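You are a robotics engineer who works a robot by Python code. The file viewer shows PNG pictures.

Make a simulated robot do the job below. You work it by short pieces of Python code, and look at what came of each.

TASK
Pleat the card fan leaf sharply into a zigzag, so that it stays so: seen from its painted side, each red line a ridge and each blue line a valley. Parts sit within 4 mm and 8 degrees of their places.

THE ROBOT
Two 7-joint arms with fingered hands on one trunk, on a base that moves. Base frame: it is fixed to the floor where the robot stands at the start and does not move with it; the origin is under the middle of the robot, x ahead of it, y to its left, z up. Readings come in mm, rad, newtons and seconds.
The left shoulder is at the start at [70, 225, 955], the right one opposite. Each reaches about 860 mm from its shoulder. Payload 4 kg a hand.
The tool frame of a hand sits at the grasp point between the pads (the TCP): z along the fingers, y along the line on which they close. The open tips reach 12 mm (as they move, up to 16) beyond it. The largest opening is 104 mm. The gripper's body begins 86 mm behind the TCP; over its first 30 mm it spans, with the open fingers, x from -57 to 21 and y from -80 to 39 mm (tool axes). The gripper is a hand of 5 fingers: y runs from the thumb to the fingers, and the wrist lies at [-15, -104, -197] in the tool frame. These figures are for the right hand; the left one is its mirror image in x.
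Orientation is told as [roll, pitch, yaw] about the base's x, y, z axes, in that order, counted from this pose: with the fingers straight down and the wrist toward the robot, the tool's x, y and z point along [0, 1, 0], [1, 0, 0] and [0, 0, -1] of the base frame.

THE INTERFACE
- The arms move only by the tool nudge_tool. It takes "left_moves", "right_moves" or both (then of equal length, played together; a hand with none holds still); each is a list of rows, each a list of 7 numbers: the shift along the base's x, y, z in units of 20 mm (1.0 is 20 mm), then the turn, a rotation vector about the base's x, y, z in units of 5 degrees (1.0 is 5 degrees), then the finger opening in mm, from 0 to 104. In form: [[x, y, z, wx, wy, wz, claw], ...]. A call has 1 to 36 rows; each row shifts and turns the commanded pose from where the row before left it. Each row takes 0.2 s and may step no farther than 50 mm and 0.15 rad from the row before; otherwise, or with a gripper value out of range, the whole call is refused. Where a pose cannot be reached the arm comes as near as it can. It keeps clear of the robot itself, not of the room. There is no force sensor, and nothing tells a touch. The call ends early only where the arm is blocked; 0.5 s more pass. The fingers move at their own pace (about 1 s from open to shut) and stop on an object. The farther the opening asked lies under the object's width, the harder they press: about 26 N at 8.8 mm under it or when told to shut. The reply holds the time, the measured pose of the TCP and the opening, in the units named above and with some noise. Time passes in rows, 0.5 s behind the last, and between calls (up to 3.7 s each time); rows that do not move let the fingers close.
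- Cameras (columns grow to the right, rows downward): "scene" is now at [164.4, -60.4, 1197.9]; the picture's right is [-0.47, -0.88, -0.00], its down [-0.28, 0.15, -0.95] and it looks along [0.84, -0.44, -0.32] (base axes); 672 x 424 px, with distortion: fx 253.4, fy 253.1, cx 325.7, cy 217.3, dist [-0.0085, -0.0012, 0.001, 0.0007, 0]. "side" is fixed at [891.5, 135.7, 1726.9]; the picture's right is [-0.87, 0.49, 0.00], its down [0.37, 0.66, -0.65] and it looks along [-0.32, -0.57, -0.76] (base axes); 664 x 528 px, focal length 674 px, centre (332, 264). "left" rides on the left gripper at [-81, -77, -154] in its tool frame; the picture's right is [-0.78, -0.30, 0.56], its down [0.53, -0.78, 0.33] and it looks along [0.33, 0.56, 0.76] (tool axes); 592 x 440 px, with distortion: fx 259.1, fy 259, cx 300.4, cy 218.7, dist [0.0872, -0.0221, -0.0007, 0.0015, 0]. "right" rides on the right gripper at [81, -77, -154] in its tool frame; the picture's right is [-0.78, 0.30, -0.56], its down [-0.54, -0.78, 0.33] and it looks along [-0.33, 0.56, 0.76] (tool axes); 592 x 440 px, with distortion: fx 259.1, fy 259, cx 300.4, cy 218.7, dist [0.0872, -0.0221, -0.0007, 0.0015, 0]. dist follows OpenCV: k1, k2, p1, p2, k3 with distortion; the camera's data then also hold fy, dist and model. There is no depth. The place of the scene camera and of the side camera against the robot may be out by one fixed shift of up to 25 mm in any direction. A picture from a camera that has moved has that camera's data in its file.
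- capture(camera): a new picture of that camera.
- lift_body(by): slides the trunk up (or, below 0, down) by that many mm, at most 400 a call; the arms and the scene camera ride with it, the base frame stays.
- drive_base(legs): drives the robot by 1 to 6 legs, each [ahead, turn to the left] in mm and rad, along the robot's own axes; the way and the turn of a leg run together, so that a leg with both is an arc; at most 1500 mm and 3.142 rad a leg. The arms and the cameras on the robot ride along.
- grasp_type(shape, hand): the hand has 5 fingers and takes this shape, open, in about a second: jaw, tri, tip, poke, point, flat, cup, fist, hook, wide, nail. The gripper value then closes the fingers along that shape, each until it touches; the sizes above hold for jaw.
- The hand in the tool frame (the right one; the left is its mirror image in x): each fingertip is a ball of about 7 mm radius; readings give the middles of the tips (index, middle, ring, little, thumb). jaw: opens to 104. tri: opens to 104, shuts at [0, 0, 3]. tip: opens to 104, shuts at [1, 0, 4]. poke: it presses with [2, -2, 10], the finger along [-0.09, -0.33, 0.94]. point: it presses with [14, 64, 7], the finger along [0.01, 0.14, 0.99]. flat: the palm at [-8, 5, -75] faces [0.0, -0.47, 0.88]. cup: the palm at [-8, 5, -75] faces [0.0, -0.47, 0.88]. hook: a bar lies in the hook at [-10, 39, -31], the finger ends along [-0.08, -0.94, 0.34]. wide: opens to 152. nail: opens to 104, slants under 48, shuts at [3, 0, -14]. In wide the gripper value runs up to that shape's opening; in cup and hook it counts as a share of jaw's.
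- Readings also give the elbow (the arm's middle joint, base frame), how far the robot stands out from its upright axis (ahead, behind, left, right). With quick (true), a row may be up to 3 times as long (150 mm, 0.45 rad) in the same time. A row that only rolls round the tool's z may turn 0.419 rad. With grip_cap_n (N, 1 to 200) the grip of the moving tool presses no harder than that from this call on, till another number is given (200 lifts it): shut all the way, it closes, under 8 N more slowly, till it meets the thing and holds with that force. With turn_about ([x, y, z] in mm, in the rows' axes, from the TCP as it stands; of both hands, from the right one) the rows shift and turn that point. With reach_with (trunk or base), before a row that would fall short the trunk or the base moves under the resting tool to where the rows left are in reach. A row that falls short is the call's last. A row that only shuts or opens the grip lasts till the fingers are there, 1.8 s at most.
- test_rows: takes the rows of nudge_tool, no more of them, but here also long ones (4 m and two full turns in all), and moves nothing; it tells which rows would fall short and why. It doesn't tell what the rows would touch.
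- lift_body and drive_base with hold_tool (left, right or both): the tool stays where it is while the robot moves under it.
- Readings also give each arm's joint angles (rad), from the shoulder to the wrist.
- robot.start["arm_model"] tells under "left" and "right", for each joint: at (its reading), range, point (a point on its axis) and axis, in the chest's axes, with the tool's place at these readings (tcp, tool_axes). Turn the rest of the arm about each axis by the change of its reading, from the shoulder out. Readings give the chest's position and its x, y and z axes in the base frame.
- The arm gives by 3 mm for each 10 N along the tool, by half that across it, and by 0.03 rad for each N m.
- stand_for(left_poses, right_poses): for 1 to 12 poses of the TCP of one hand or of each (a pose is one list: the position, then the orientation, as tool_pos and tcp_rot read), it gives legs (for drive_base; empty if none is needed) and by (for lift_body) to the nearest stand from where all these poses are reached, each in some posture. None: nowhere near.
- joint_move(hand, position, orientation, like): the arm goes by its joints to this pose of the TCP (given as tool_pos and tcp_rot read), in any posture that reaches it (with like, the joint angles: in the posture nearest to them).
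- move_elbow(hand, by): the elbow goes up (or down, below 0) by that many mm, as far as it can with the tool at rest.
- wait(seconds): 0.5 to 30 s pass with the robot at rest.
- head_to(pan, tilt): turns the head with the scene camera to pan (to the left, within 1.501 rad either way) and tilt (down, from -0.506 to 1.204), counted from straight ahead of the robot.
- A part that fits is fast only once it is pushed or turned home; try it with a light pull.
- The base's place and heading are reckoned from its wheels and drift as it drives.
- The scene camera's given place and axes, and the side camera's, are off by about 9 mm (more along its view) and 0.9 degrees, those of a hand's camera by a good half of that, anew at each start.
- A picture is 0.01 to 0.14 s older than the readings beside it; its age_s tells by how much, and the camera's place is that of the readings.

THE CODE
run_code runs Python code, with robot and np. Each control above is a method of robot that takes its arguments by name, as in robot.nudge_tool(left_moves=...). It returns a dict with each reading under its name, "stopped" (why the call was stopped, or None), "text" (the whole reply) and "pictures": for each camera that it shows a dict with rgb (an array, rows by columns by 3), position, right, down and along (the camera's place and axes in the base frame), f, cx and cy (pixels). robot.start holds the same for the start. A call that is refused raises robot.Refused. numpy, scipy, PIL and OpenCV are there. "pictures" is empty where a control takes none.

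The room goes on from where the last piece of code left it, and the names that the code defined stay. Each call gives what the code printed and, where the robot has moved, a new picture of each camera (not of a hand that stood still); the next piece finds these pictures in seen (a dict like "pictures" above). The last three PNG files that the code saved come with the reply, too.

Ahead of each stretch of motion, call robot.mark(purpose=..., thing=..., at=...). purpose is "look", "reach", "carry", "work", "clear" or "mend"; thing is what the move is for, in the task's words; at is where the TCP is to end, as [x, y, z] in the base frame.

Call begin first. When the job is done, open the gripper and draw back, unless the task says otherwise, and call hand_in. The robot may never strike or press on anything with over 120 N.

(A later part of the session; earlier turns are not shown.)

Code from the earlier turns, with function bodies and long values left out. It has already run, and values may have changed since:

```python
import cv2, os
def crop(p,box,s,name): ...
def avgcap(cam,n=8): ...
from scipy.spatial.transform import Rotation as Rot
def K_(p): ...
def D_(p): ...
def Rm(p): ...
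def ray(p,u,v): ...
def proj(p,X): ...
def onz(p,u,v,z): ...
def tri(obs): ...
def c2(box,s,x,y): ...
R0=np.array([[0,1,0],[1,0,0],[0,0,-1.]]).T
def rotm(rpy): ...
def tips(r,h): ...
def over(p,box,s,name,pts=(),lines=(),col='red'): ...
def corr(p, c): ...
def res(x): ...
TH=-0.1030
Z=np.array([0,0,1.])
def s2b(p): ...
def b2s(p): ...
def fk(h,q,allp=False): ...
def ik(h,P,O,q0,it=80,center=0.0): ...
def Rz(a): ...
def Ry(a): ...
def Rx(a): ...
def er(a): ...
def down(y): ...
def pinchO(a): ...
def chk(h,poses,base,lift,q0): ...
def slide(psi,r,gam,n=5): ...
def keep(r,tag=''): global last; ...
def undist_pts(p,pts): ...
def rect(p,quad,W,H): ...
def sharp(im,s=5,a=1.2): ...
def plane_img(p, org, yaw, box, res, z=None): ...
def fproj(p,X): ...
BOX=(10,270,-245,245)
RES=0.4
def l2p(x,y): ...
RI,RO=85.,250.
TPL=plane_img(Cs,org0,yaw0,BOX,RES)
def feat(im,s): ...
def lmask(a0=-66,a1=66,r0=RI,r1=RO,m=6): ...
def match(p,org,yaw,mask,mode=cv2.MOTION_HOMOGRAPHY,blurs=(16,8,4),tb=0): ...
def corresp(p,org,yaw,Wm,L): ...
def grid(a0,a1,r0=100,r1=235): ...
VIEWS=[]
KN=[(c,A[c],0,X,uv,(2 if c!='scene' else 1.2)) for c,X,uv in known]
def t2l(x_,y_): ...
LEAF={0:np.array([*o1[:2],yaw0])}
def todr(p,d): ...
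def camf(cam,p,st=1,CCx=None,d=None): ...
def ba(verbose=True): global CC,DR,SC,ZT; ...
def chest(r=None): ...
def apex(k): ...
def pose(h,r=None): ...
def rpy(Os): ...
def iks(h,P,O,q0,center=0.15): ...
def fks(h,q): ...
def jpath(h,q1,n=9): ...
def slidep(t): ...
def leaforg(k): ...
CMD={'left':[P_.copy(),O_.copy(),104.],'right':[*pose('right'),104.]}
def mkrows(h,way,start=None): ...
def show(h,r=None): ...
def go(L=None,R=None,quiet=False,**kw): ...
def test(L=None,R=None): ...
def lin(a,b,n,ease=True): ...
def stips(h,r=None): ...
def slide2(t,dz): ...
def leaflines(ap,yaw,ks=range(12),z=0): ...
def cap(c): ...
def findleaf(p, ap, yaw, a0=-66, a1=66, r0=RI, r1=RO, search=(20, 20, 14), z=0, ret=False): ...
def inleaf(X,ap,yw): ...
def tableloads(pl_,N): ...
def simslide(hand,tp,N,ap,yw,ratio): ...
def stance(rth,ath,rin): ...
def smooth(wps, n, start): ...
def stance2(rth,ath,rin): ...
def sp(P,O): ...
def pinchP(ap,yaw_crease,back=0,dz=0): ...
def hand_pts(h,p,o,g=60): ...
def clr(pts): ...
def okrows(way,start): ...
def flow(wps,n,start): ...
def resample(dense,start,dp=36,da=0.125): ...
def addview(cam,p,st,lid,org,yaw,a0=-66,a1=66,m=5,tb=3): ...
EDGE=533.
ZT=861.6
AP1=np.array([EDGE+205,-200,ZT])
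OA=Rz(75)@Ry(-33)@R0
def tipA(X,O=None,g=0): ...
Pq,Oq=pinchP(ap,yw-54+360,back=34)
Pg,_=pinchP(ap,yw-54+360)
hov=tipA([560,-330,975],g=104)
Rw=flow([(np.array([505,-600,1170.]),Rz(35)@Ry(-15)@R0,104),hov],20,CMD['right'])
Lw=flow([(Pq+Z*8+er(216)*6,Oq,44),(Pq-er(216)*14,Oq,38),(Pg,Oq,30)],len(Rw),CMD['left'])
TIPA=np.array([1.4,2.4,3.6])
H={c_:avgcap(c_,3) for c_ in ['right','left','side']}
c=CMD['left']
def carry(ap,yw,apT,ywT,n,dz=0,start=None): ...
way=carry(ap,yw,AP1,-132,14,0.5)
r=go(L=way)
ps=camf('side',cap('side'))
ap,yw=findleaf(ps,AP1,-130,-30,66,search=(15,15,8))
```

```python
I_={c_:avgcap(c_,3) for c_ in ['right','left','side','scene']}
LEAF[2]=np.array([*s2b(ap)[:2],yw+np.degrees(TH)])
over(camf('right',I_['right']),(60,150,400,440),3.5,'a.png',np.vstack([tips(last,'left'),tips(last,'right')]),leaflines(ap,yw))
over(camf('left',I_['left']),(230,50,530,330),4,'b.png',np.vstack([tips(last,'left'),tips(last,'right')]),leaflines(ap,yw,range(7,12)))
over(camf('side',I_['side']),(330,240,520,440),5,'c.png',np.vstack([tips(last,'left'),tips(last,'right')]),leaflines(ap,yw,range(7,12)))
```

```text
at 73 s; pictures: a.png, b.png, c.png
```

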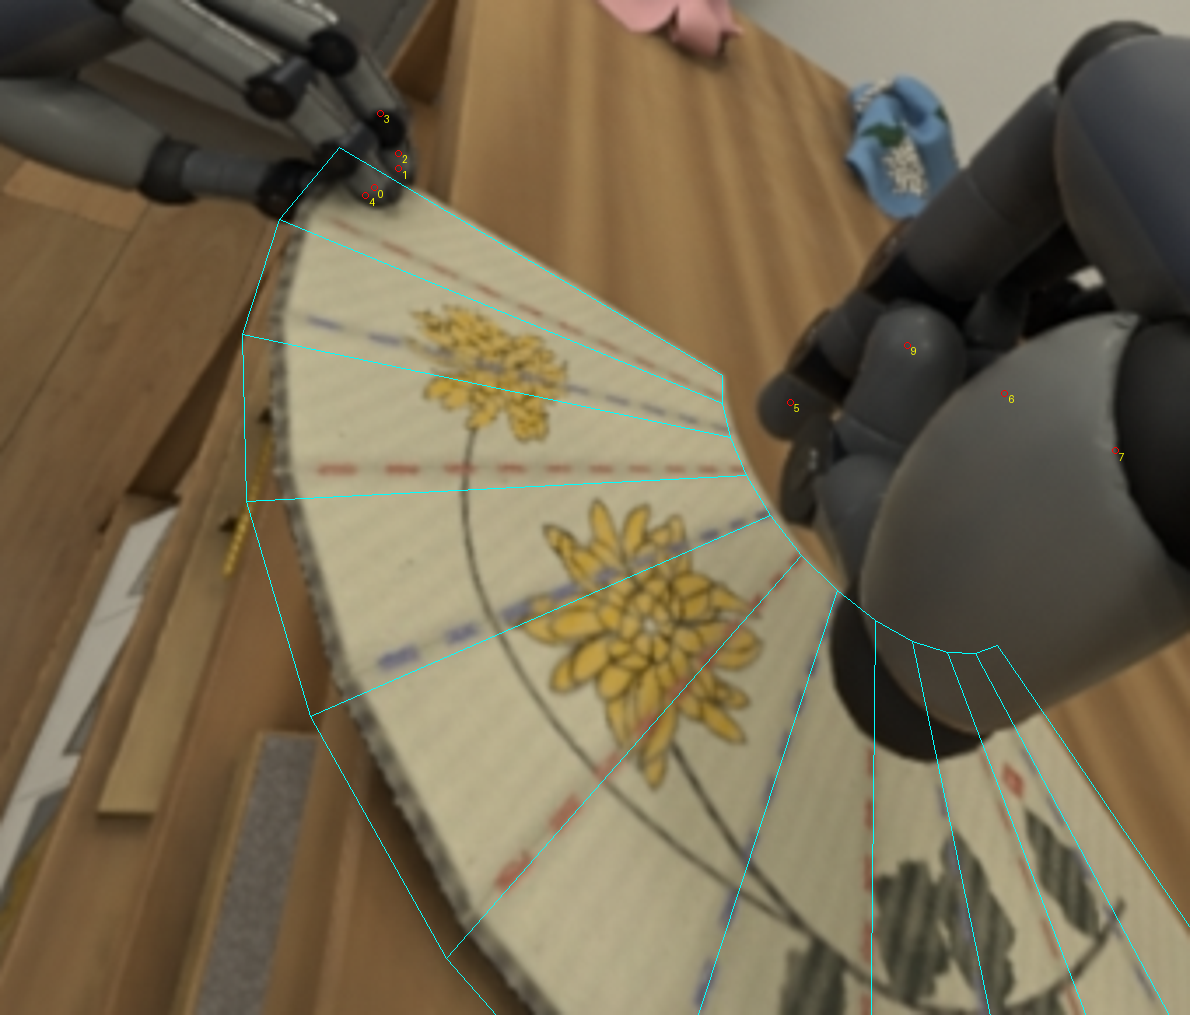

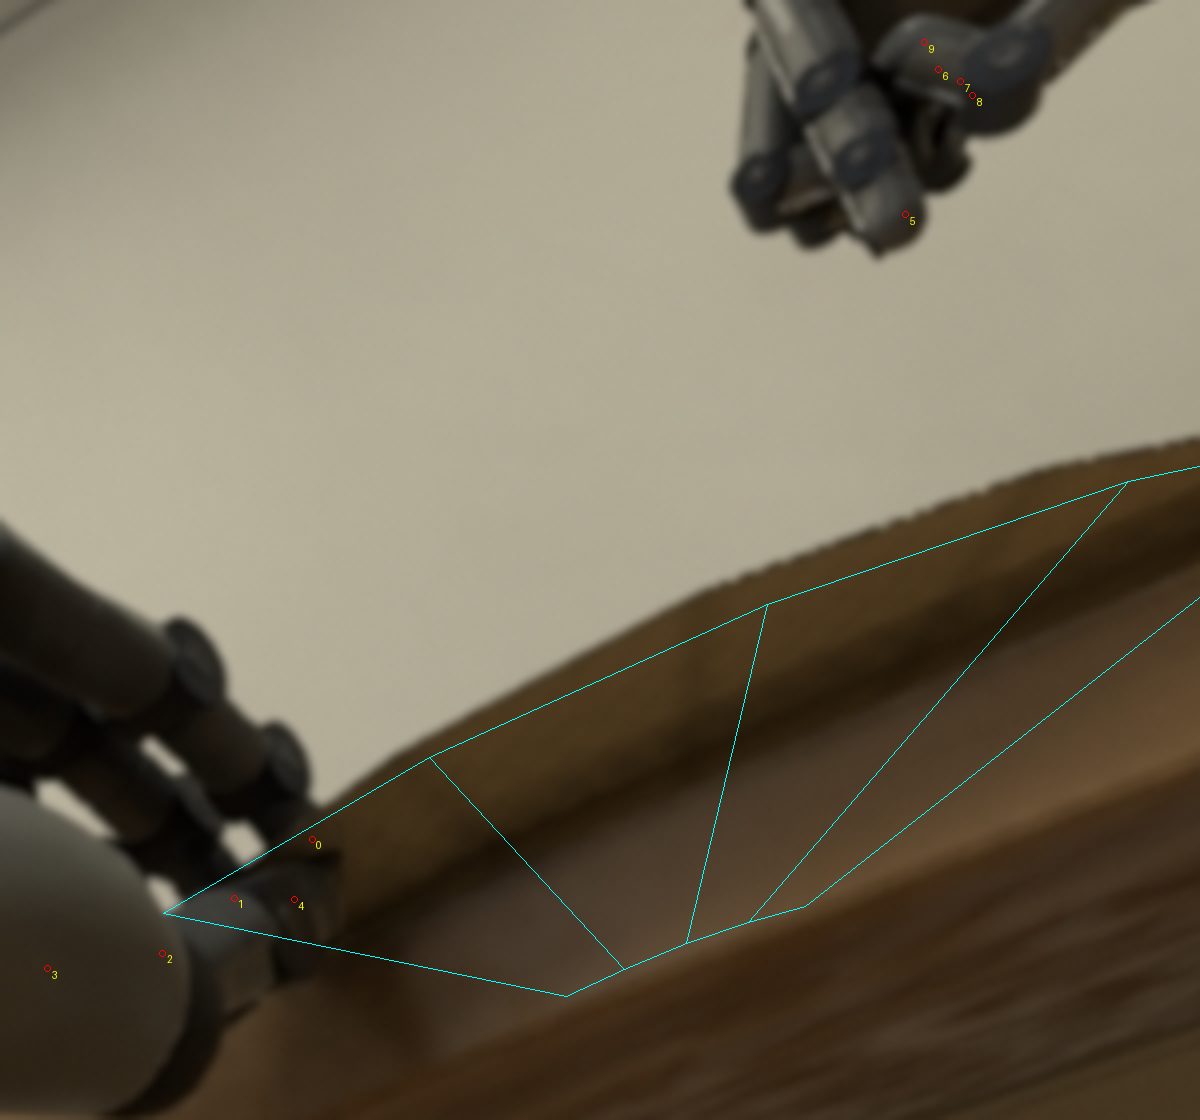

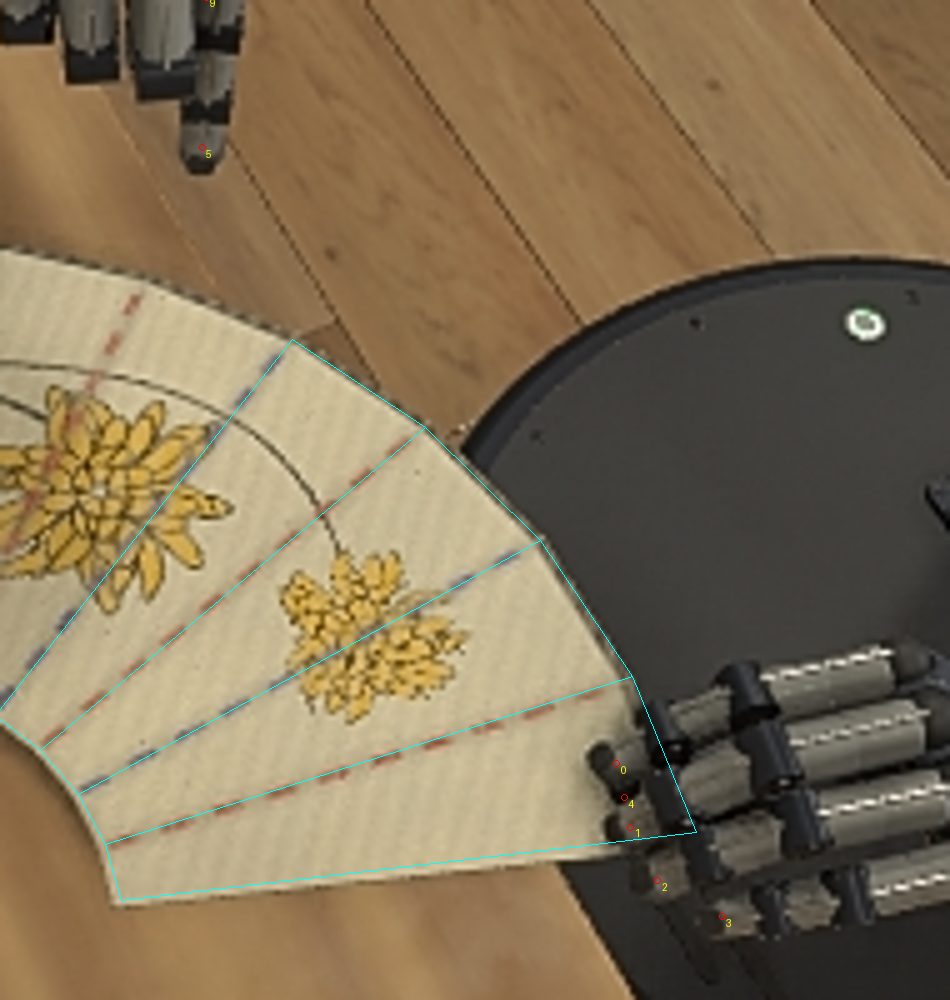

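```python
def addview2(cam,p,lid,a0,a1,r0=RI,r1=RO,m=3,tb=0,blurs=(20,10,5,3)):
    org,yaw=leaforg(lid);pc=camf(cam,p,1)
    im=plane_img(pc,org,yaw,BOX,RES);W=np.eye(3,dtype=np.float32);mask=lmask(a0,a1,r0,r1,m=m)
    for i,s_ in enumerate(blurs):
        md=cv2.MOTION_AFFINE if i==0 else cv2.MOTION_HOMOGRAPHY
        Wi=W.copy() if i else W[:2].copy()
        cc,Wi=cv2.findTransformECC(feat(im,s_),feat(TPL,np.hypot(s_,tb)),Wi,md,(3,80,1e-5),mask,1)
        W=Wi if i else np.vstack([Wi,[0,0,1]]).astype(np.float32)
    L=grid(a0+3,a1-3,r0+12,r1-12);uv=corresp(pc,org,yaw,np.linalg.inv(W),L)
    VIEWS.append((cam,p,1,lid,L,uv));print(cam,round(cc,3),(uv-fproj(pc,L@Rz(yaw).T+org)).round(1).tolist())
addview2('right',I_['right'],2,-44,16,r0=105)
addview2('right',H['right'],1,-56,-14,r0=100)
addview2('side',I_['side'],2,-42,66,blurs=(8,5,3))
TR=tips(last,'right')
KN.append(('side',I_['side'],1,TR[0],c2((330,240),5,202,148),0.8))
KN.append(('right',I_['right'],1,TR[0],c2((60,150),3.5,787,410),1.5))
KN.append(('left',I_['left'],1,TR[0],c2((230,50),4,893,217),1.5))
ba(True)
```

```text
right 0.556 [[4.4, -27.0], [3.6, 6.3], [-1.3, -17.0], [21.3, 17.3], [-13.2, -23.2], [-21.9, -55.8]]
right 0.949 [[-0.7, 0.1], [-2.1, 1.0], [-0.8, 0.0], [-1.3, 0.6], [-1.0, -0.2], [-1.8, -0.9]]
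side 0.923 [[-0.7, -0.7], [1.5, -0.9], [-0.5, -0.4], [0.6, -0.3], [-0.6, -0.4], [0.5, 0.5]]
side 0 0 0.22 [0.03 0.04]
scene 0 0 0.72 [ 0.55 -0.8 ]
right 0 0 0.39 [-0.37  0.02]
left 0 0 0.23 [-0.15 -0.11]
scene 1 0 0.41 [-0.33  0.35]
left 1 0 0.16 [0.08 0.12]
right 1 0 1.23 [ 1.12 -0.24]
left 1 0 0.21 [ 0.06 -0.09]
side 1 1 0.27 [-0.03 -0.23]
scene 1 1 0.21 [-0.17  0.07]
right 1 2 20.0 [ 0.86 14.13]
right 1 1 1.68 [ 1.   -0.63]
side 1 2 0.61 [-0.15  0.23]
 kn side 0 [-0.  -2.8] kn side 0 [ 1.1 -1.5] kn side 0 [-0.4 -2. ] kn side 0 [-0.3 -1.4] kn scene 0 [ 2.8 -1.1] kn scene 0 [ 0.8 -2. ] kn scene 0 [ 1.7 -2.5] kn scene 0 [ 2.1 -3.3] kn scene 0 [2.8 0.3] kn scene 0 [4.7 0.7] kn right 0 [-1.5  4.8] kn right 0 [-1.6  3.5] kn right 0 [-1.8  4.5] kn right 0 [4.2 1.4] kn left 0 [-1.8  1.5] kn left 0 [-2.1  0.8] kn left 0 [-2.8  0.9] kn left 0 [-5.8  1. ] kn scene 1 [0.  0.1] kn scene 1 [-0.2  0.6] kn scene 1 [-0.2  0.1] kn scene 1 [0.2 0.3] kn scene 1 [-0.6  0.1] kn side 1 [-2.1 -0.3] kn side 1 [-0.6  0.4] kn side 1 [-0.9  1.2] kn side 1 [0.4 0.1] kn side 1 [0.  0.5] kn side 1 [0.3 0.7] kn side 1 [0.2 0. ] kn side 1 [-0.3  0.1] kn left 1 [-0.9 -0.3] kn left 1 [0.4 0.1] kn left 1 [0.1 1.2] kn left 1 [0.2 1. ] kn side 1 [-0.4 -0.2] kn right 1 [-1.1  0.5] kn left 1 [2. 0.] pt cardA side [-0.6  0.3] pt cardA scene [ 0.6 -0.5] pt cardA right [-0.6 -0.4] pt cardB side [ 0.7 -2. ] pt cardB scene [0.5 0.2] pt tabFR side [ 0.1 -0.1] pt tabFR scene [-0.1 -0.3] pt cardB scene [-3.   2.4] pt cardB right [ 2.7 -1.1] pt cardB left [-0.3  0.1] pt cardA left [0.8 0.6]
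cost 389.06731265109687 ZT 861.1398337076992 0.5831820649252971 drift [-15.83  -8.78  -0.12] scale 1.0013201460948578 0.0019019114102210193
side [13.9  4.  -0.1] [-0.47 -0.41  0.57]
scene [-1.2 12.5 -9.3] [-0.19  0.27 -0.88]
right [ 7.5 -2.2  7.4] [-0.75  0.11 -0.23]
left [ 0.4 -1.8  7.6] [-0.17 -0.25 -0.12]
leaf 0 [ 705. -350.    0.] -0.12 [0.45 0.51 0.12]
leaf 1 [673.6 -96.7   0. ] -83.18 [0.59 0.55 0.13]
leaf 2 [ 735.7 -197.7    0. ] -130.56 [0.69 0.64 0.25]
at 73 s; pictures: none, as the robot has not moved
```

```python
VIEWS[:]=[v for v in VIEWS if v[3]!=2];LEAF.pop(2)
ba(False);ZT=861.5
cr,cl_,cs=camf('right',I_['right']),camf('left',I_['left']),camf('side',I_['side'])
for nm,ur,ul,us in [('c10',(305,212),(393,755),(632,680)),('c9',(277,312),(703,592),(543,542)),('c8',(273,472),(1040,469),(425,424))]:
    X,e=tri([(cr,*c2((60,150),3.5,*ur)),(cl_,*c2((230,50),4,*ul)),(cs,*c2((330,240),5,*us))]);print(nm,inleaf(b2s(X),ap,yw).round(1),e)
over(cr,(60,150,400,440),3.5,'a.png',np.vstack([tips(last,'left'),tips(last,'right')]),leaflines(ap,yw))
```

```text
cost 48.23260038424415 ZT 861.163300609801 0.5588269099844247 drift [-15.6   -9.27  -0.19] scale 1.0004121690148202 0.001814591184862063
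side [10.5  4.2 -1. ] [-0.46 -0.22  0.38]
scene [-1.5 12.1 -8.7] [-0.22  0.26 -0.85]
right [ 7.4  3.1 15.7] [-0.07 -0.13 -0.12]
left [ 0.4 -1.9  8.1] [-0.2  -0.28 -0.11]
leaf 0 [ 705.2 -349.6    0. ] -0.14 [0.44 0.51 0.12]
leaf 1 [673.9 -96.4   0. ] -83.2 [0.55 0.53 0.12]
c10 [[246.1 -55.    4.8]] [1.9, 1.1, 1.5]
c9 [[245.6 -43.    8. ]] [1.3, 0.2, 1.2]
c8 [[246.3 -30.6   8.3]] [0.8, 0.8, 0.2]
at 73 s; pictures: a.png
```

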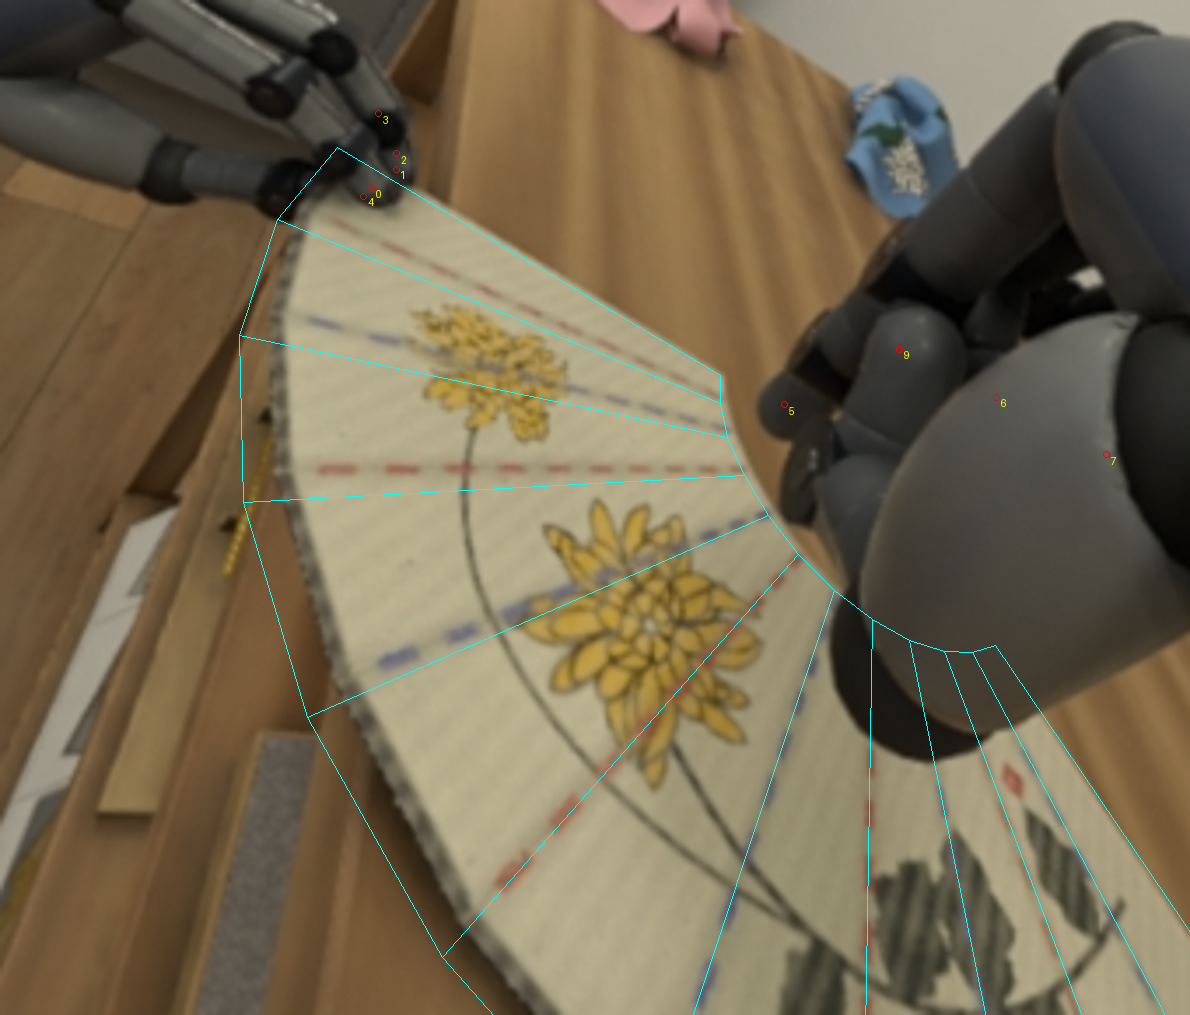

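```python
TIPA=np.array([1.5,0.0,3.0])
XA=ap+176*er(yw-34.5);XA[2]=ZT
robot.mark(purpose="reach",thing="third panel of the fan leaf",at=s2b(tipA(XA+Z*6)[0]).round(0).tolist())
r=go(R=flow([tipA(XA+Z*35+[0,-12,0],g=104),tipA(XA+Z*10,g=104)],9,CMD['right'])+[tipA(XA+Z*7.5,g=104),tipA(XA+Z*5.5,g=104)])
ps=camf('side',cap('side'));ap,yw=findleaf(ps,ap,yw,-42,66,search=(5,5,2))
findleaf(camf('right',cap('right')),ap,yw,-54,-18,search=(5,5,2))
print(inleaf(stips('left'),ap,yw).round(1),inleaf(stips('right'),ap,yw).round(1))
```

```text
right P [ 565.6 -243.4  869.8] lag [-0.9  1.4  0.3] rot [ 0.1  0.2 -0.1] w 0.0 q [1.306, 0.386, -1.581, 1.778, 1.037, -0.304, 0.291]
   tips [[1.5, 0.0, 3.0], [-8.9, -4.0, -46.4], [-24.0, -7.1, -54.7], [-37.3, -8.5, -61.3], [6.4, -2.9, -40.9]]
["right joints allow a turn about the tool's z of: [1.745, 0.0]"]
leaf [ 737.81 -196.12 -131.14] inl 0.64
leaf [ 735.51 -196.76 -130.91] inl 0.41
[[233.5 -59.8   6.2]
 [233.6 -64.7   5.8]
 [237.6 -68.2   1.9]
 [253.  -71.3   4.4]
 [235.6 -61.5  -3.6]] [[179.1 -34.2   5.8]
 [187.6 -24.5  45. ]
 [181.1 -19.7  50.2]
 [175.3 -15.6  54.9]
 [197.3 -28.2  41. ]]
at 76 s; pictures: scene, right, left, side
```

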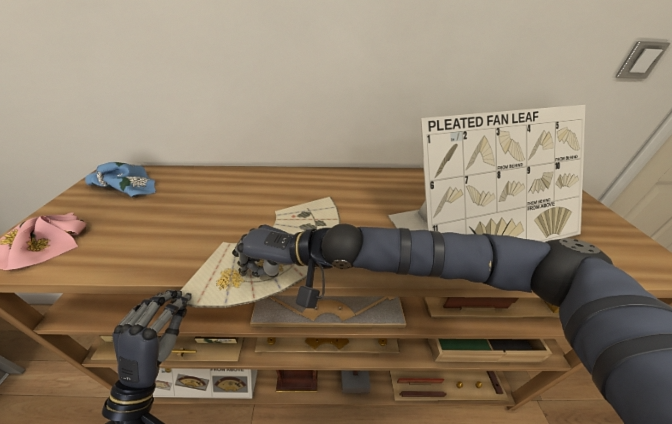

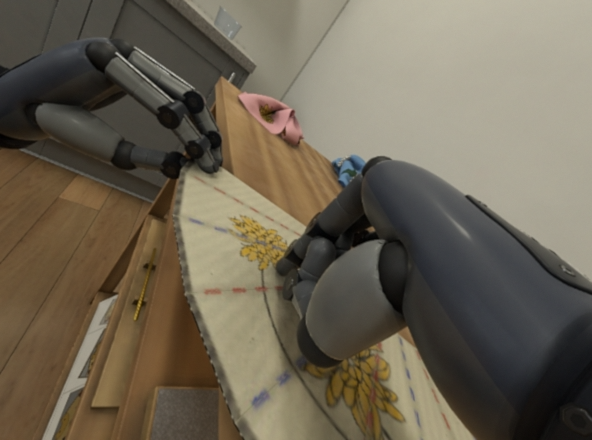

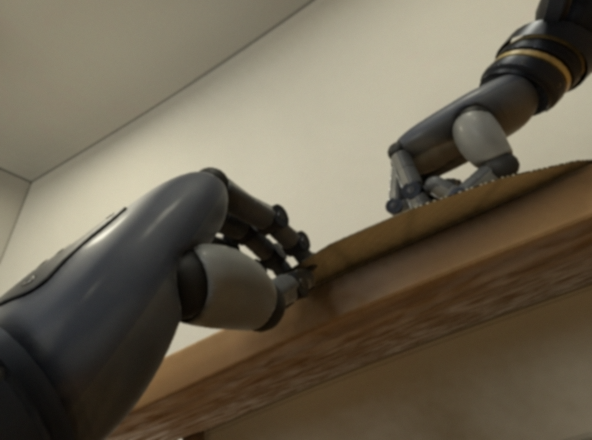

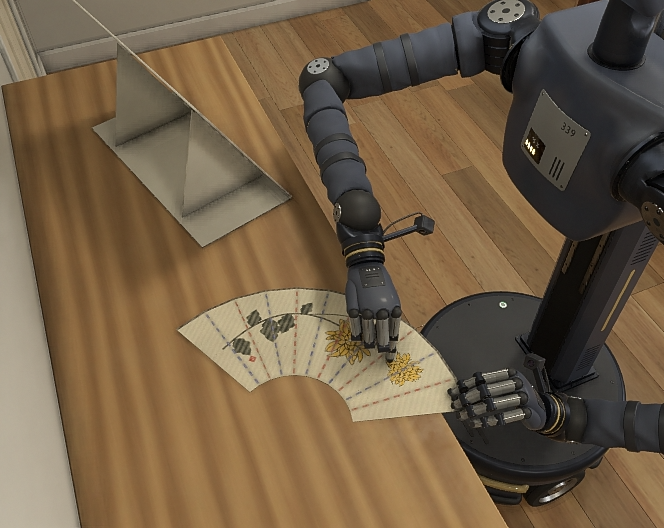

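```python
r=go(R=[tipA(XA+Z*3.5,g=104)])
J={c_:avgcap(c_,3) for c_ in ['right','left','side','scene']}
cr,cl_,cs=camf('right',J['right']),camf('left',J['left']),camf('side',J['side'])
ap,yw=findleaf(cs,ap,yw,-42,66,search=(0,0,0))
TT=np.vstack([tips(last,'left'),tips(last,'right')])
print(inleaf(b2s(TT),ap,yw).round(1))
over(cr,(140,120,360,440),3.5,'a.png',TT,leaflines(ap,yw))
over(cl_,(280,120,590,310),4,'b.png',TT,leaflines(ap,yw,range(7,12)))
over(cs,(330,280,500,440),6,'c.png',TT,leaflines(ap,yw,range(7,12)))
```

```text
right P [ 565.1 -244.9  868.1] lag [-1.4 -0.   0.6] rot [ 0.1  0.2 -0.1] w 0.0 q [1.302, 0.387, -1.581, 1.778, 1.035, -0.3, 0.29]
   tips [[1.4, 0.9, 3.3], [-8.9, -4.0, -46.4], [-24.0, -7.1, -54.7], [-37.3, -8.5, -61.3], [6.4, -2.9, -40.9]]
["right joints allow a turn about the tool's z of: [1.745, 0.0]"]
leaf [ 737.86 -196.03 -131.09] inl 0.65
[[234.3 -59.5   4.8]
 [233.5 -64.5   5.2]
 [237.7 -68.3   1.8]
 [253.1 -71.3   4.3]
 [236.3 -61.4  -5. ]
 [179.5 -34.1   4.3]
 [188.8 -24.2  43.3]
 [182.4 -19.5  48.5]
 [176.7 -15.3  53.2]
 [198.4 -27.9  39.3]]
at 76 s; pictures: scene, side, a.png, b.png, c.png
```

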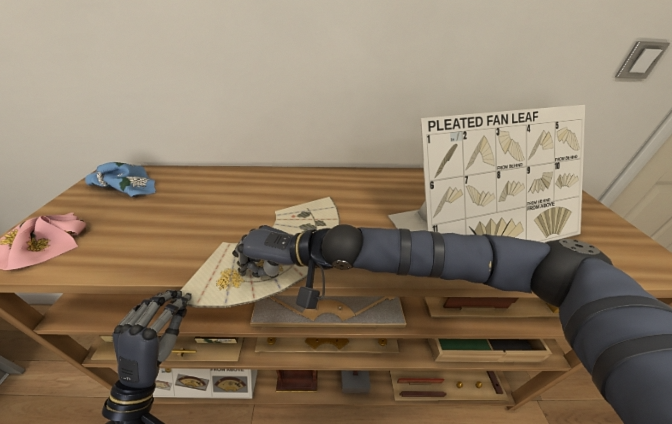

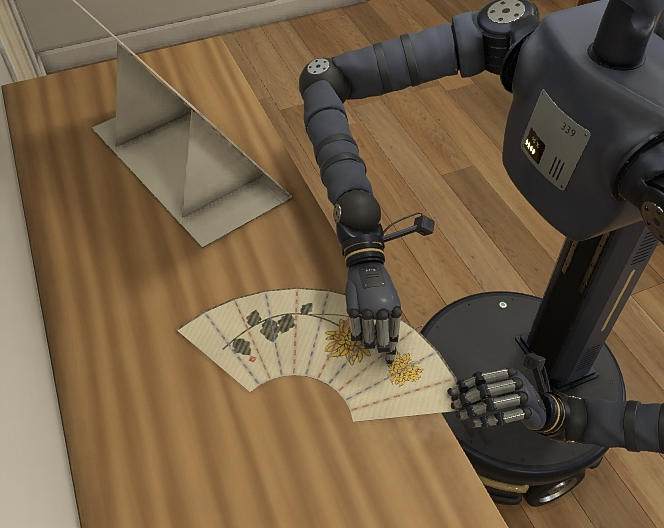

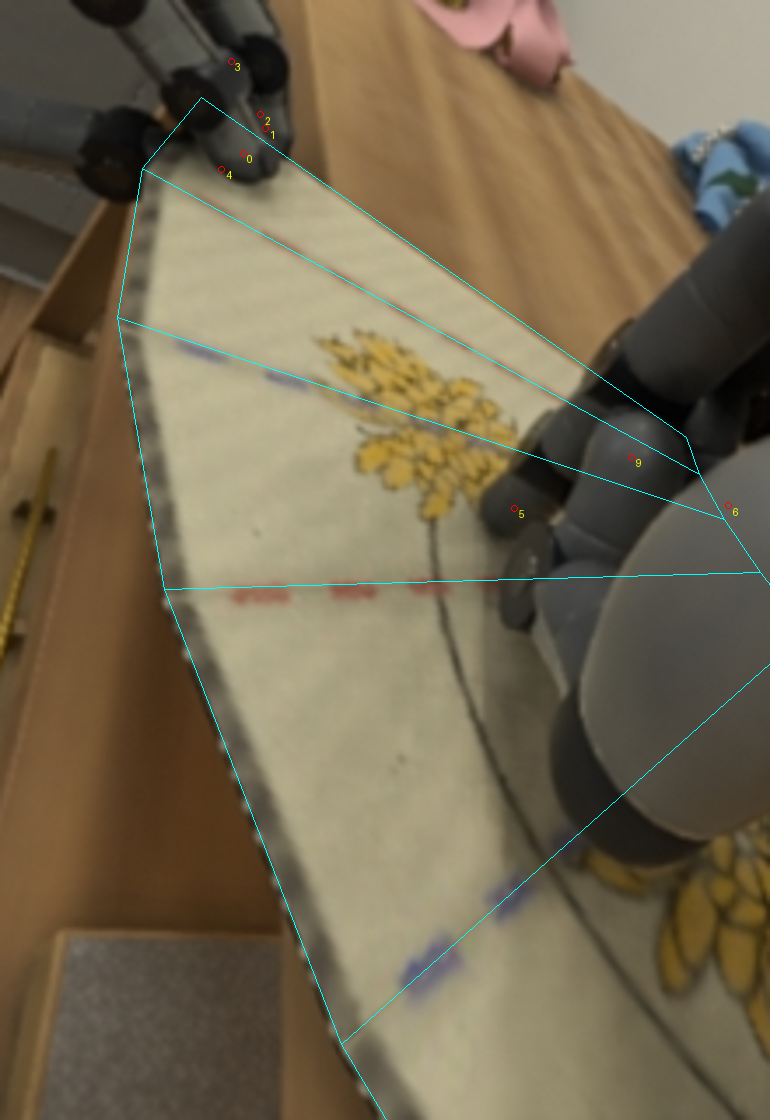

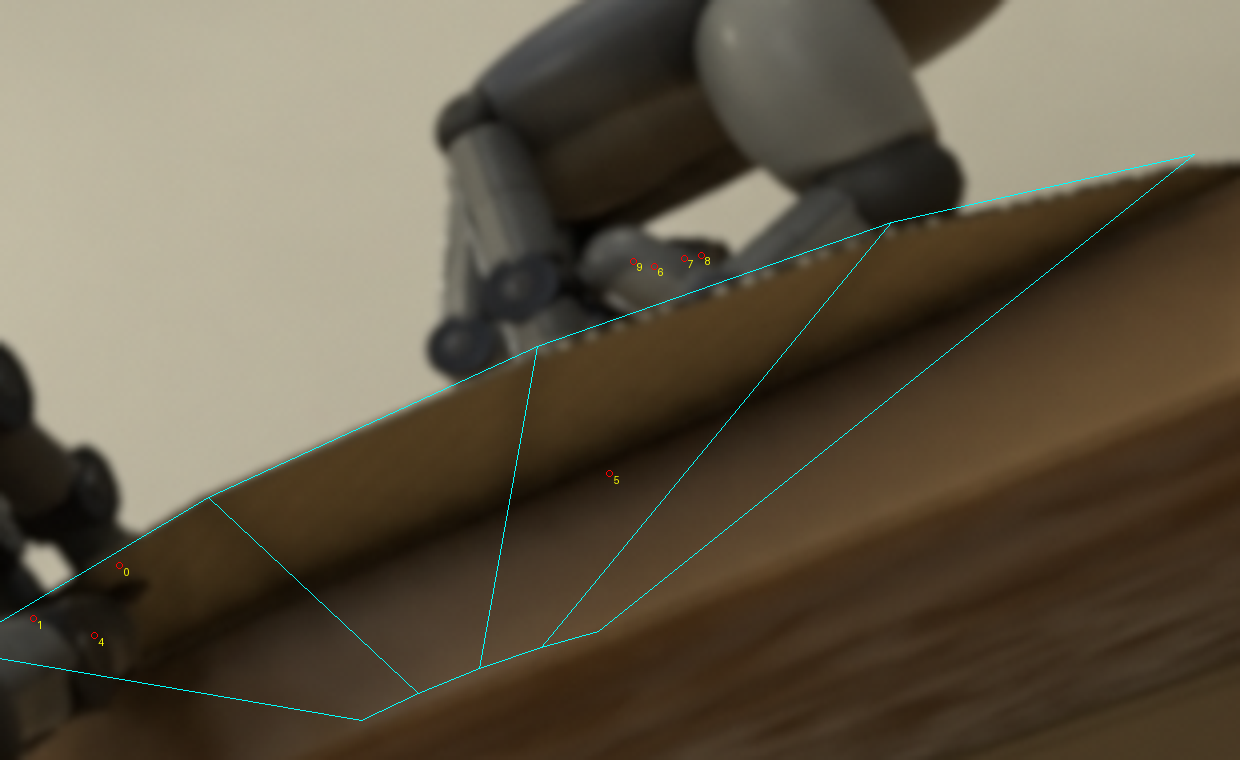

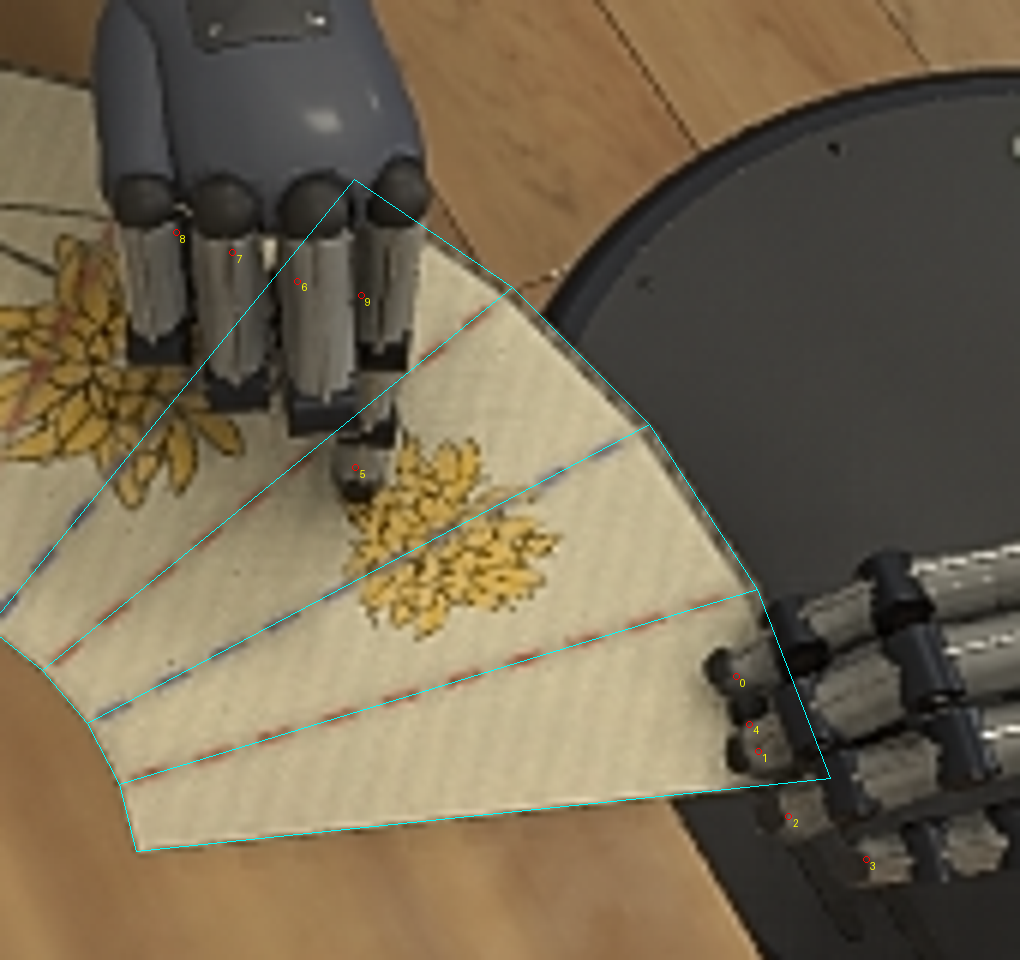

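```python
def rax(e,a): return Rot.from_rotvec(np.asarray(e)*np.radians(a)).as_matrix()
def cang(k): return 66-12*k
def zR(yw,k,pv,pm):
    # k: the valley line; k+1: the ridge line
    return rax(er(yw+cang(k)),-pv)@rax(er(yw+cang(k+1)),pm)
def zpose(ap,yw,k,g0,pv,pm=None,g=0):
    R_=zR(yw,k,pv,pv if pm is None else pm);return (ap+R_@(g0[0]-ap),R_@g0[1],g)
def chain(ap,yw,ang,base,Rb=np.eye(3)):
    # ang[k] k=1..10 : fold angle, + valley ; base: panel number 1..11 that has attitude Rb ; returns unit vectors of the 12 edges
    E=[None]*12;R_=Rb@Rz(yw);E[base-1]=R_@er(cang(base-1));E[base]=R_@er(cang(base));Rs={base:R_}
    Rr=R_
    for k in range(base,11): Rr=Rr@rax(er(cang(k)),-ang[k]);E[k+1]=Rr@er(cang(k+1));Rs[k+1]=Rr
    Rr=R_
    for k in range(base-1,0,-1): Rr=Rr@rax(er(cang(k)),ang[k]);E[k-1]=Rr@er(cang(k-1));Rs[k]=Rr
    return np.array(E),Rs
def elines(ap,E,ks=range(12)):
    Ls=[[s2b(ap+RI*E[k]),s2b(ap+RO*E[k])] for k in ks]
    return Ls+[[l[1] for l in Ls],[l[0] for l in Ls]]
def look(E=None,ks=range(7,12),boxes=None,cams_=('right','left','side'),n=2,apx=None):
    global V_
    V_={c_:camf(c_,avgcap(c_,n)) for c_ in ['right','left','side','scene']}
    TT=np.vstack([tips(last,'left'),tips(last,'right')[:1]])
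    bx={'right':((120,60,400,380),3.2),'left':((230,130,530,400),3.5),'side':((310,270,510,450),5),'scene':((150,210,310,340),6)}
    if boxes: bx.update(boxes)
    for c_,nm in zip(cams_,'abc'):
        over(V_[c_],*bx[c_],nm+'.png',TT,elines(ap if apx is None else apx,E,ks) if E is not None else ())
G0=(CMD['left'][0].copy(),CMD['left'][1].copy())
ang=np.zeros(11)
way=[zpose(ap,yw,9,G0,p) for p in (6,14,24,35,47,59,70)]
robot.mark(purpose="work",thing="first pleat of the fan leaf",at=s2b(zpose(ap,yw,9,G0,125)[0]).round(0).tolist())
r=go(L=way);show('right')
ang[9]=70;ang[10]=-70
look(chain(ap,yw,ang,9)[0])
```

```text
left P [ 505.4 -176.1  908.4] lag [-0.7  0.6  0.6] rot [0.2 0.2 0.2] w 0.2 q [-0.349, 1.038, -0.583, 2.363, 1.45, 1.073, -1.035]
   tips [[-4.0, 3.1, 2.4], [11.6, 4.3, 3.8], [28.2, 0.8, 0.6], [43.2, 3.3, -12.9], [2.3, -5.8, 2.1]]
["left joints allow a turn about the tool's z of: [1.745, -1.222]"]
right P [ 566.  -244.5  867.4] lag [-0.5  0.4 -0.1] rot [ 0.   0.1 -0.2] w 0.0 q [1.297, 0.387, -1.583, 1.773, 1.031, -0.297, 0.288]
   tips [[1.4, 0.9, 3.3], [-8.9, -4.0, -46.4], [-24.0, -7.1, -54.7], [-37.3, -8.5, -61.3], [6.4, -2.9, -40.9]]
at 78 s; pictures: scene, left, side, a.png, b.png, c.png
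```

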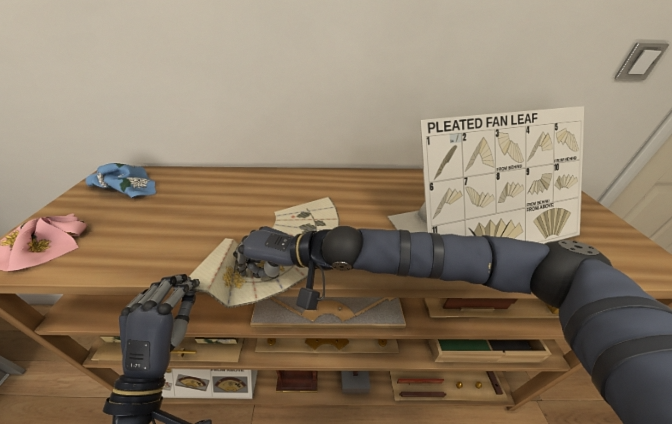

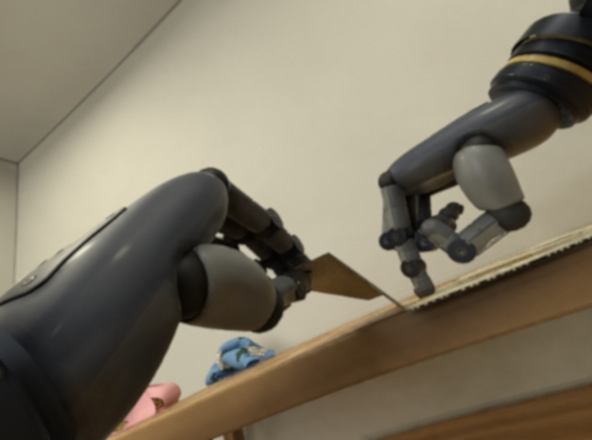

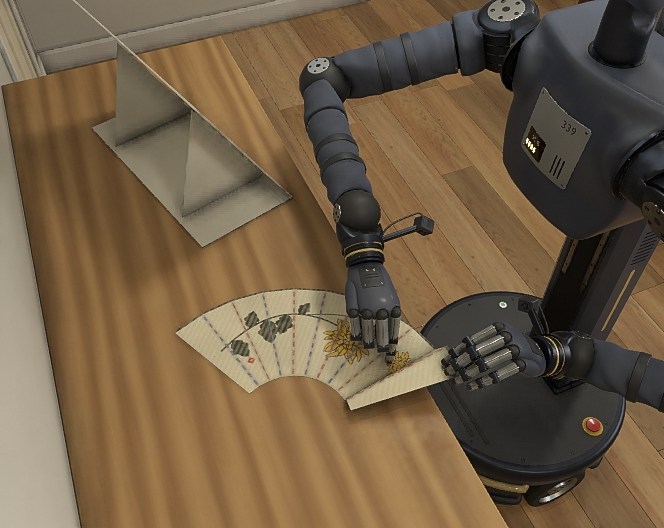

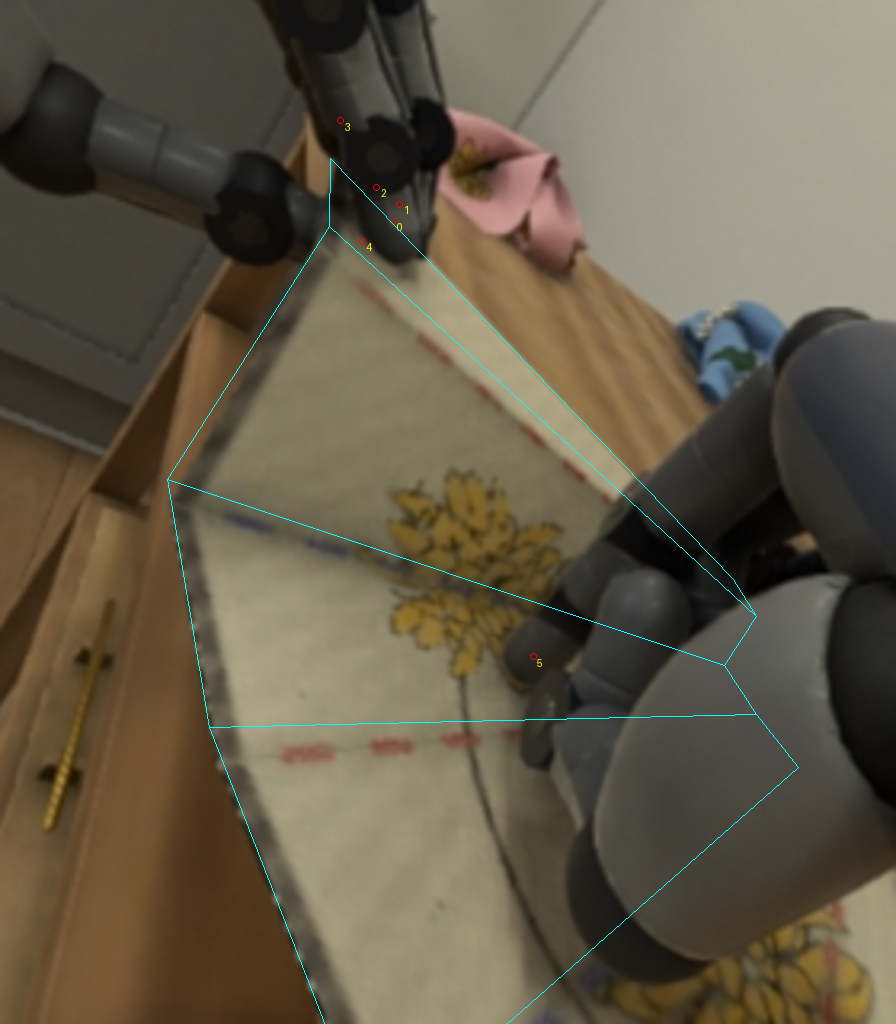

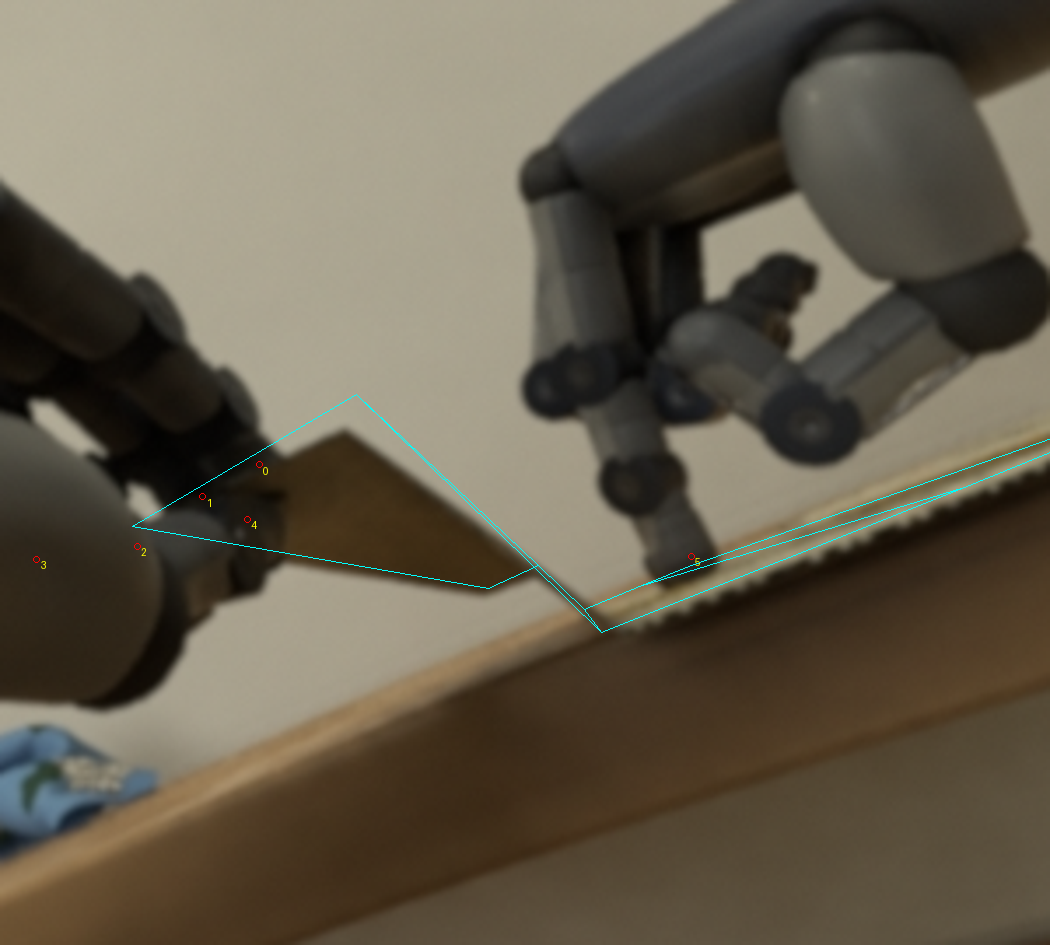

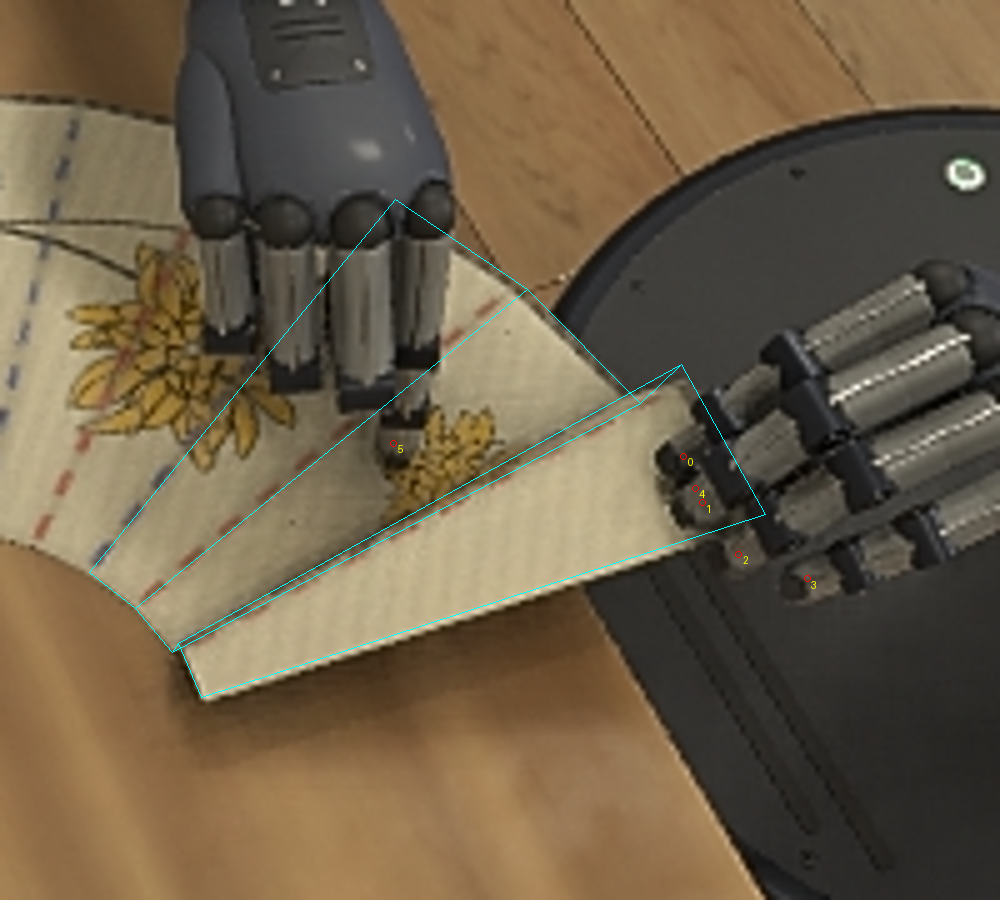

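```python
r=go(R=[tipA(XA+Z*1.5,g=104)])
ap,yw=findleaf(camf('side',cap('side')),ap,yw,-30,66,search=(0,0,0))
def zpose2(ap,yw,k,g0,pv,roll,g=0):
    P,O,_=zpose(ap,yw,k,g0,pv);return (P,rax(O[:,2],-roll)@O,g)
t_=zpose2(ap,yw,9,G0,70,10);print('right side goes',(t_[1]@[-30,0,0]-zpose(ap,yw,9,G0,70)[1]@[-30,0,0]).round(1))
ap0_,yw0_=np.array([737.86,-196.03,ZT]),-131.09
G1=(ap+Rz(yw-yw0_)@(G0[0]-ap0_),Rz(yw-yw0_)@G0[1]);print(G1[0]-G0[0])
way=[zpose2(ap,yw,9,G1,p,ro) for p,ro in ((79,3),(89,6),(99,8),(109,10),(118,10),(125,10))]
test(L=way)
```

```text
right P [ 566.  -244.   867.2] lag [-0.5  0.9  1.7] rot [ 0.3  0.1 -0.2] w 0.0 q [1.295, 0.386, -1.585, 1.772, 1.031, -0.295, 0.286]
   tips [[1.4, 0.9, 3.3], [-8.9, -4.0, -46.4], [-24.0, -7.1, -54.7], [-37.3, -8.5, -61.3], [6.4, -2.9, -40.9]]
["right joints allow a turn about the tool's z of: [1.745, 0.0]"]
leaf [ 737.69 -194.56 -129.84] inl 0.67
right side goes [1.1 0.6 5.1]
[-1.23518685 -3.58843567  0.        ]
every row is in reach
left fingertips at the last pose, as now bent (base frame): [[483.0, -282.0, 907.0], [485.0, -268.0, 905.0], [480.0, -249.0, 898.0], [467.0, -234.0, 899.0], [481.0, -277.0, 896.0]]
at 79 s; pictures: scene, side
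```

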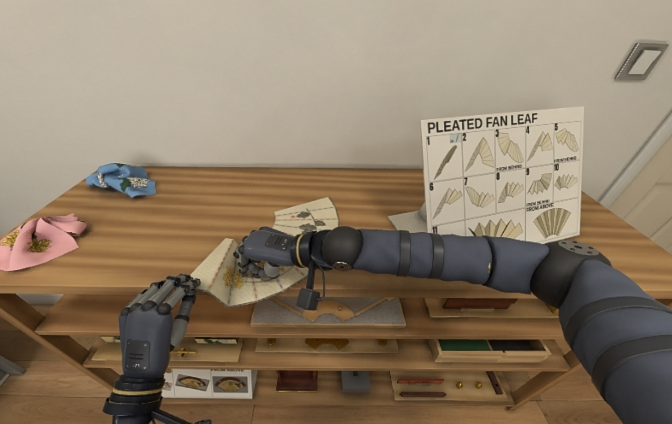

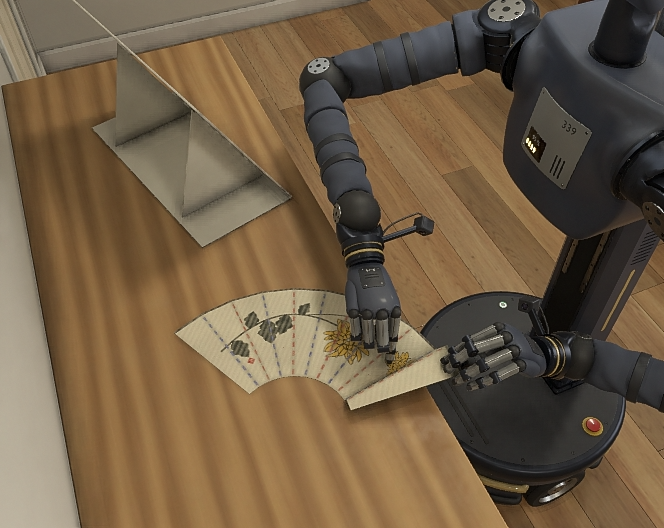

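```python
way=[zpose2(ap,yw,9,G1,p,ro) for p,ro in ((79,3),(89,6),(99,8),(108,10),(116,10),(122,10))]
r=go(L=way);show('right')
ap,yw=findleaf(camf('side',cap('side')),ap,yw,-30,66,search=(0,0,0))
ang[9]=122;ang[10]=-122
look(chain(ap,yw,ang,9)[0])
```

```text
left P [ 506. -224.  905.] lag [-0.1 -0.6  1.1] rot [-0.1 -0.   0. ] w 0.2 q [-0.246, 0.585, -0.737, 2.309, 1.372, 1.141, -1.314]
   tips [[-6.2, 4.2, 1.6], [9.3, 5.0, 3.7], [28.0, 1.0, 0.5], [43.2, 3.3, -12.9], [1.1, -6.1, 2.9]]
["left joints allow a turn about the tool's z of: [1.047, -1.571]"]
right P [ 566.2 -244.5  867. ] lag [-0.3  0.4  1.5] rot [ 0.3  0.1 -0.2] w 0.0 q [1.297, 0.387, -1.585, 1.772, 1.033, -0.293, 0.284]
   tips [[1.9, 0.2, 2.2], [-8.9, -4.0, -46.4], [-24.0, -7.1, -54.7], [-37.3, -8.5, -61.3], [6.4, -2.9, -40.9]]
leaf [ 737.25 -193.25 -129.15] inl 0.66
at 81 s; pictures: scene, left, side, a.png, b.png, c.png
```

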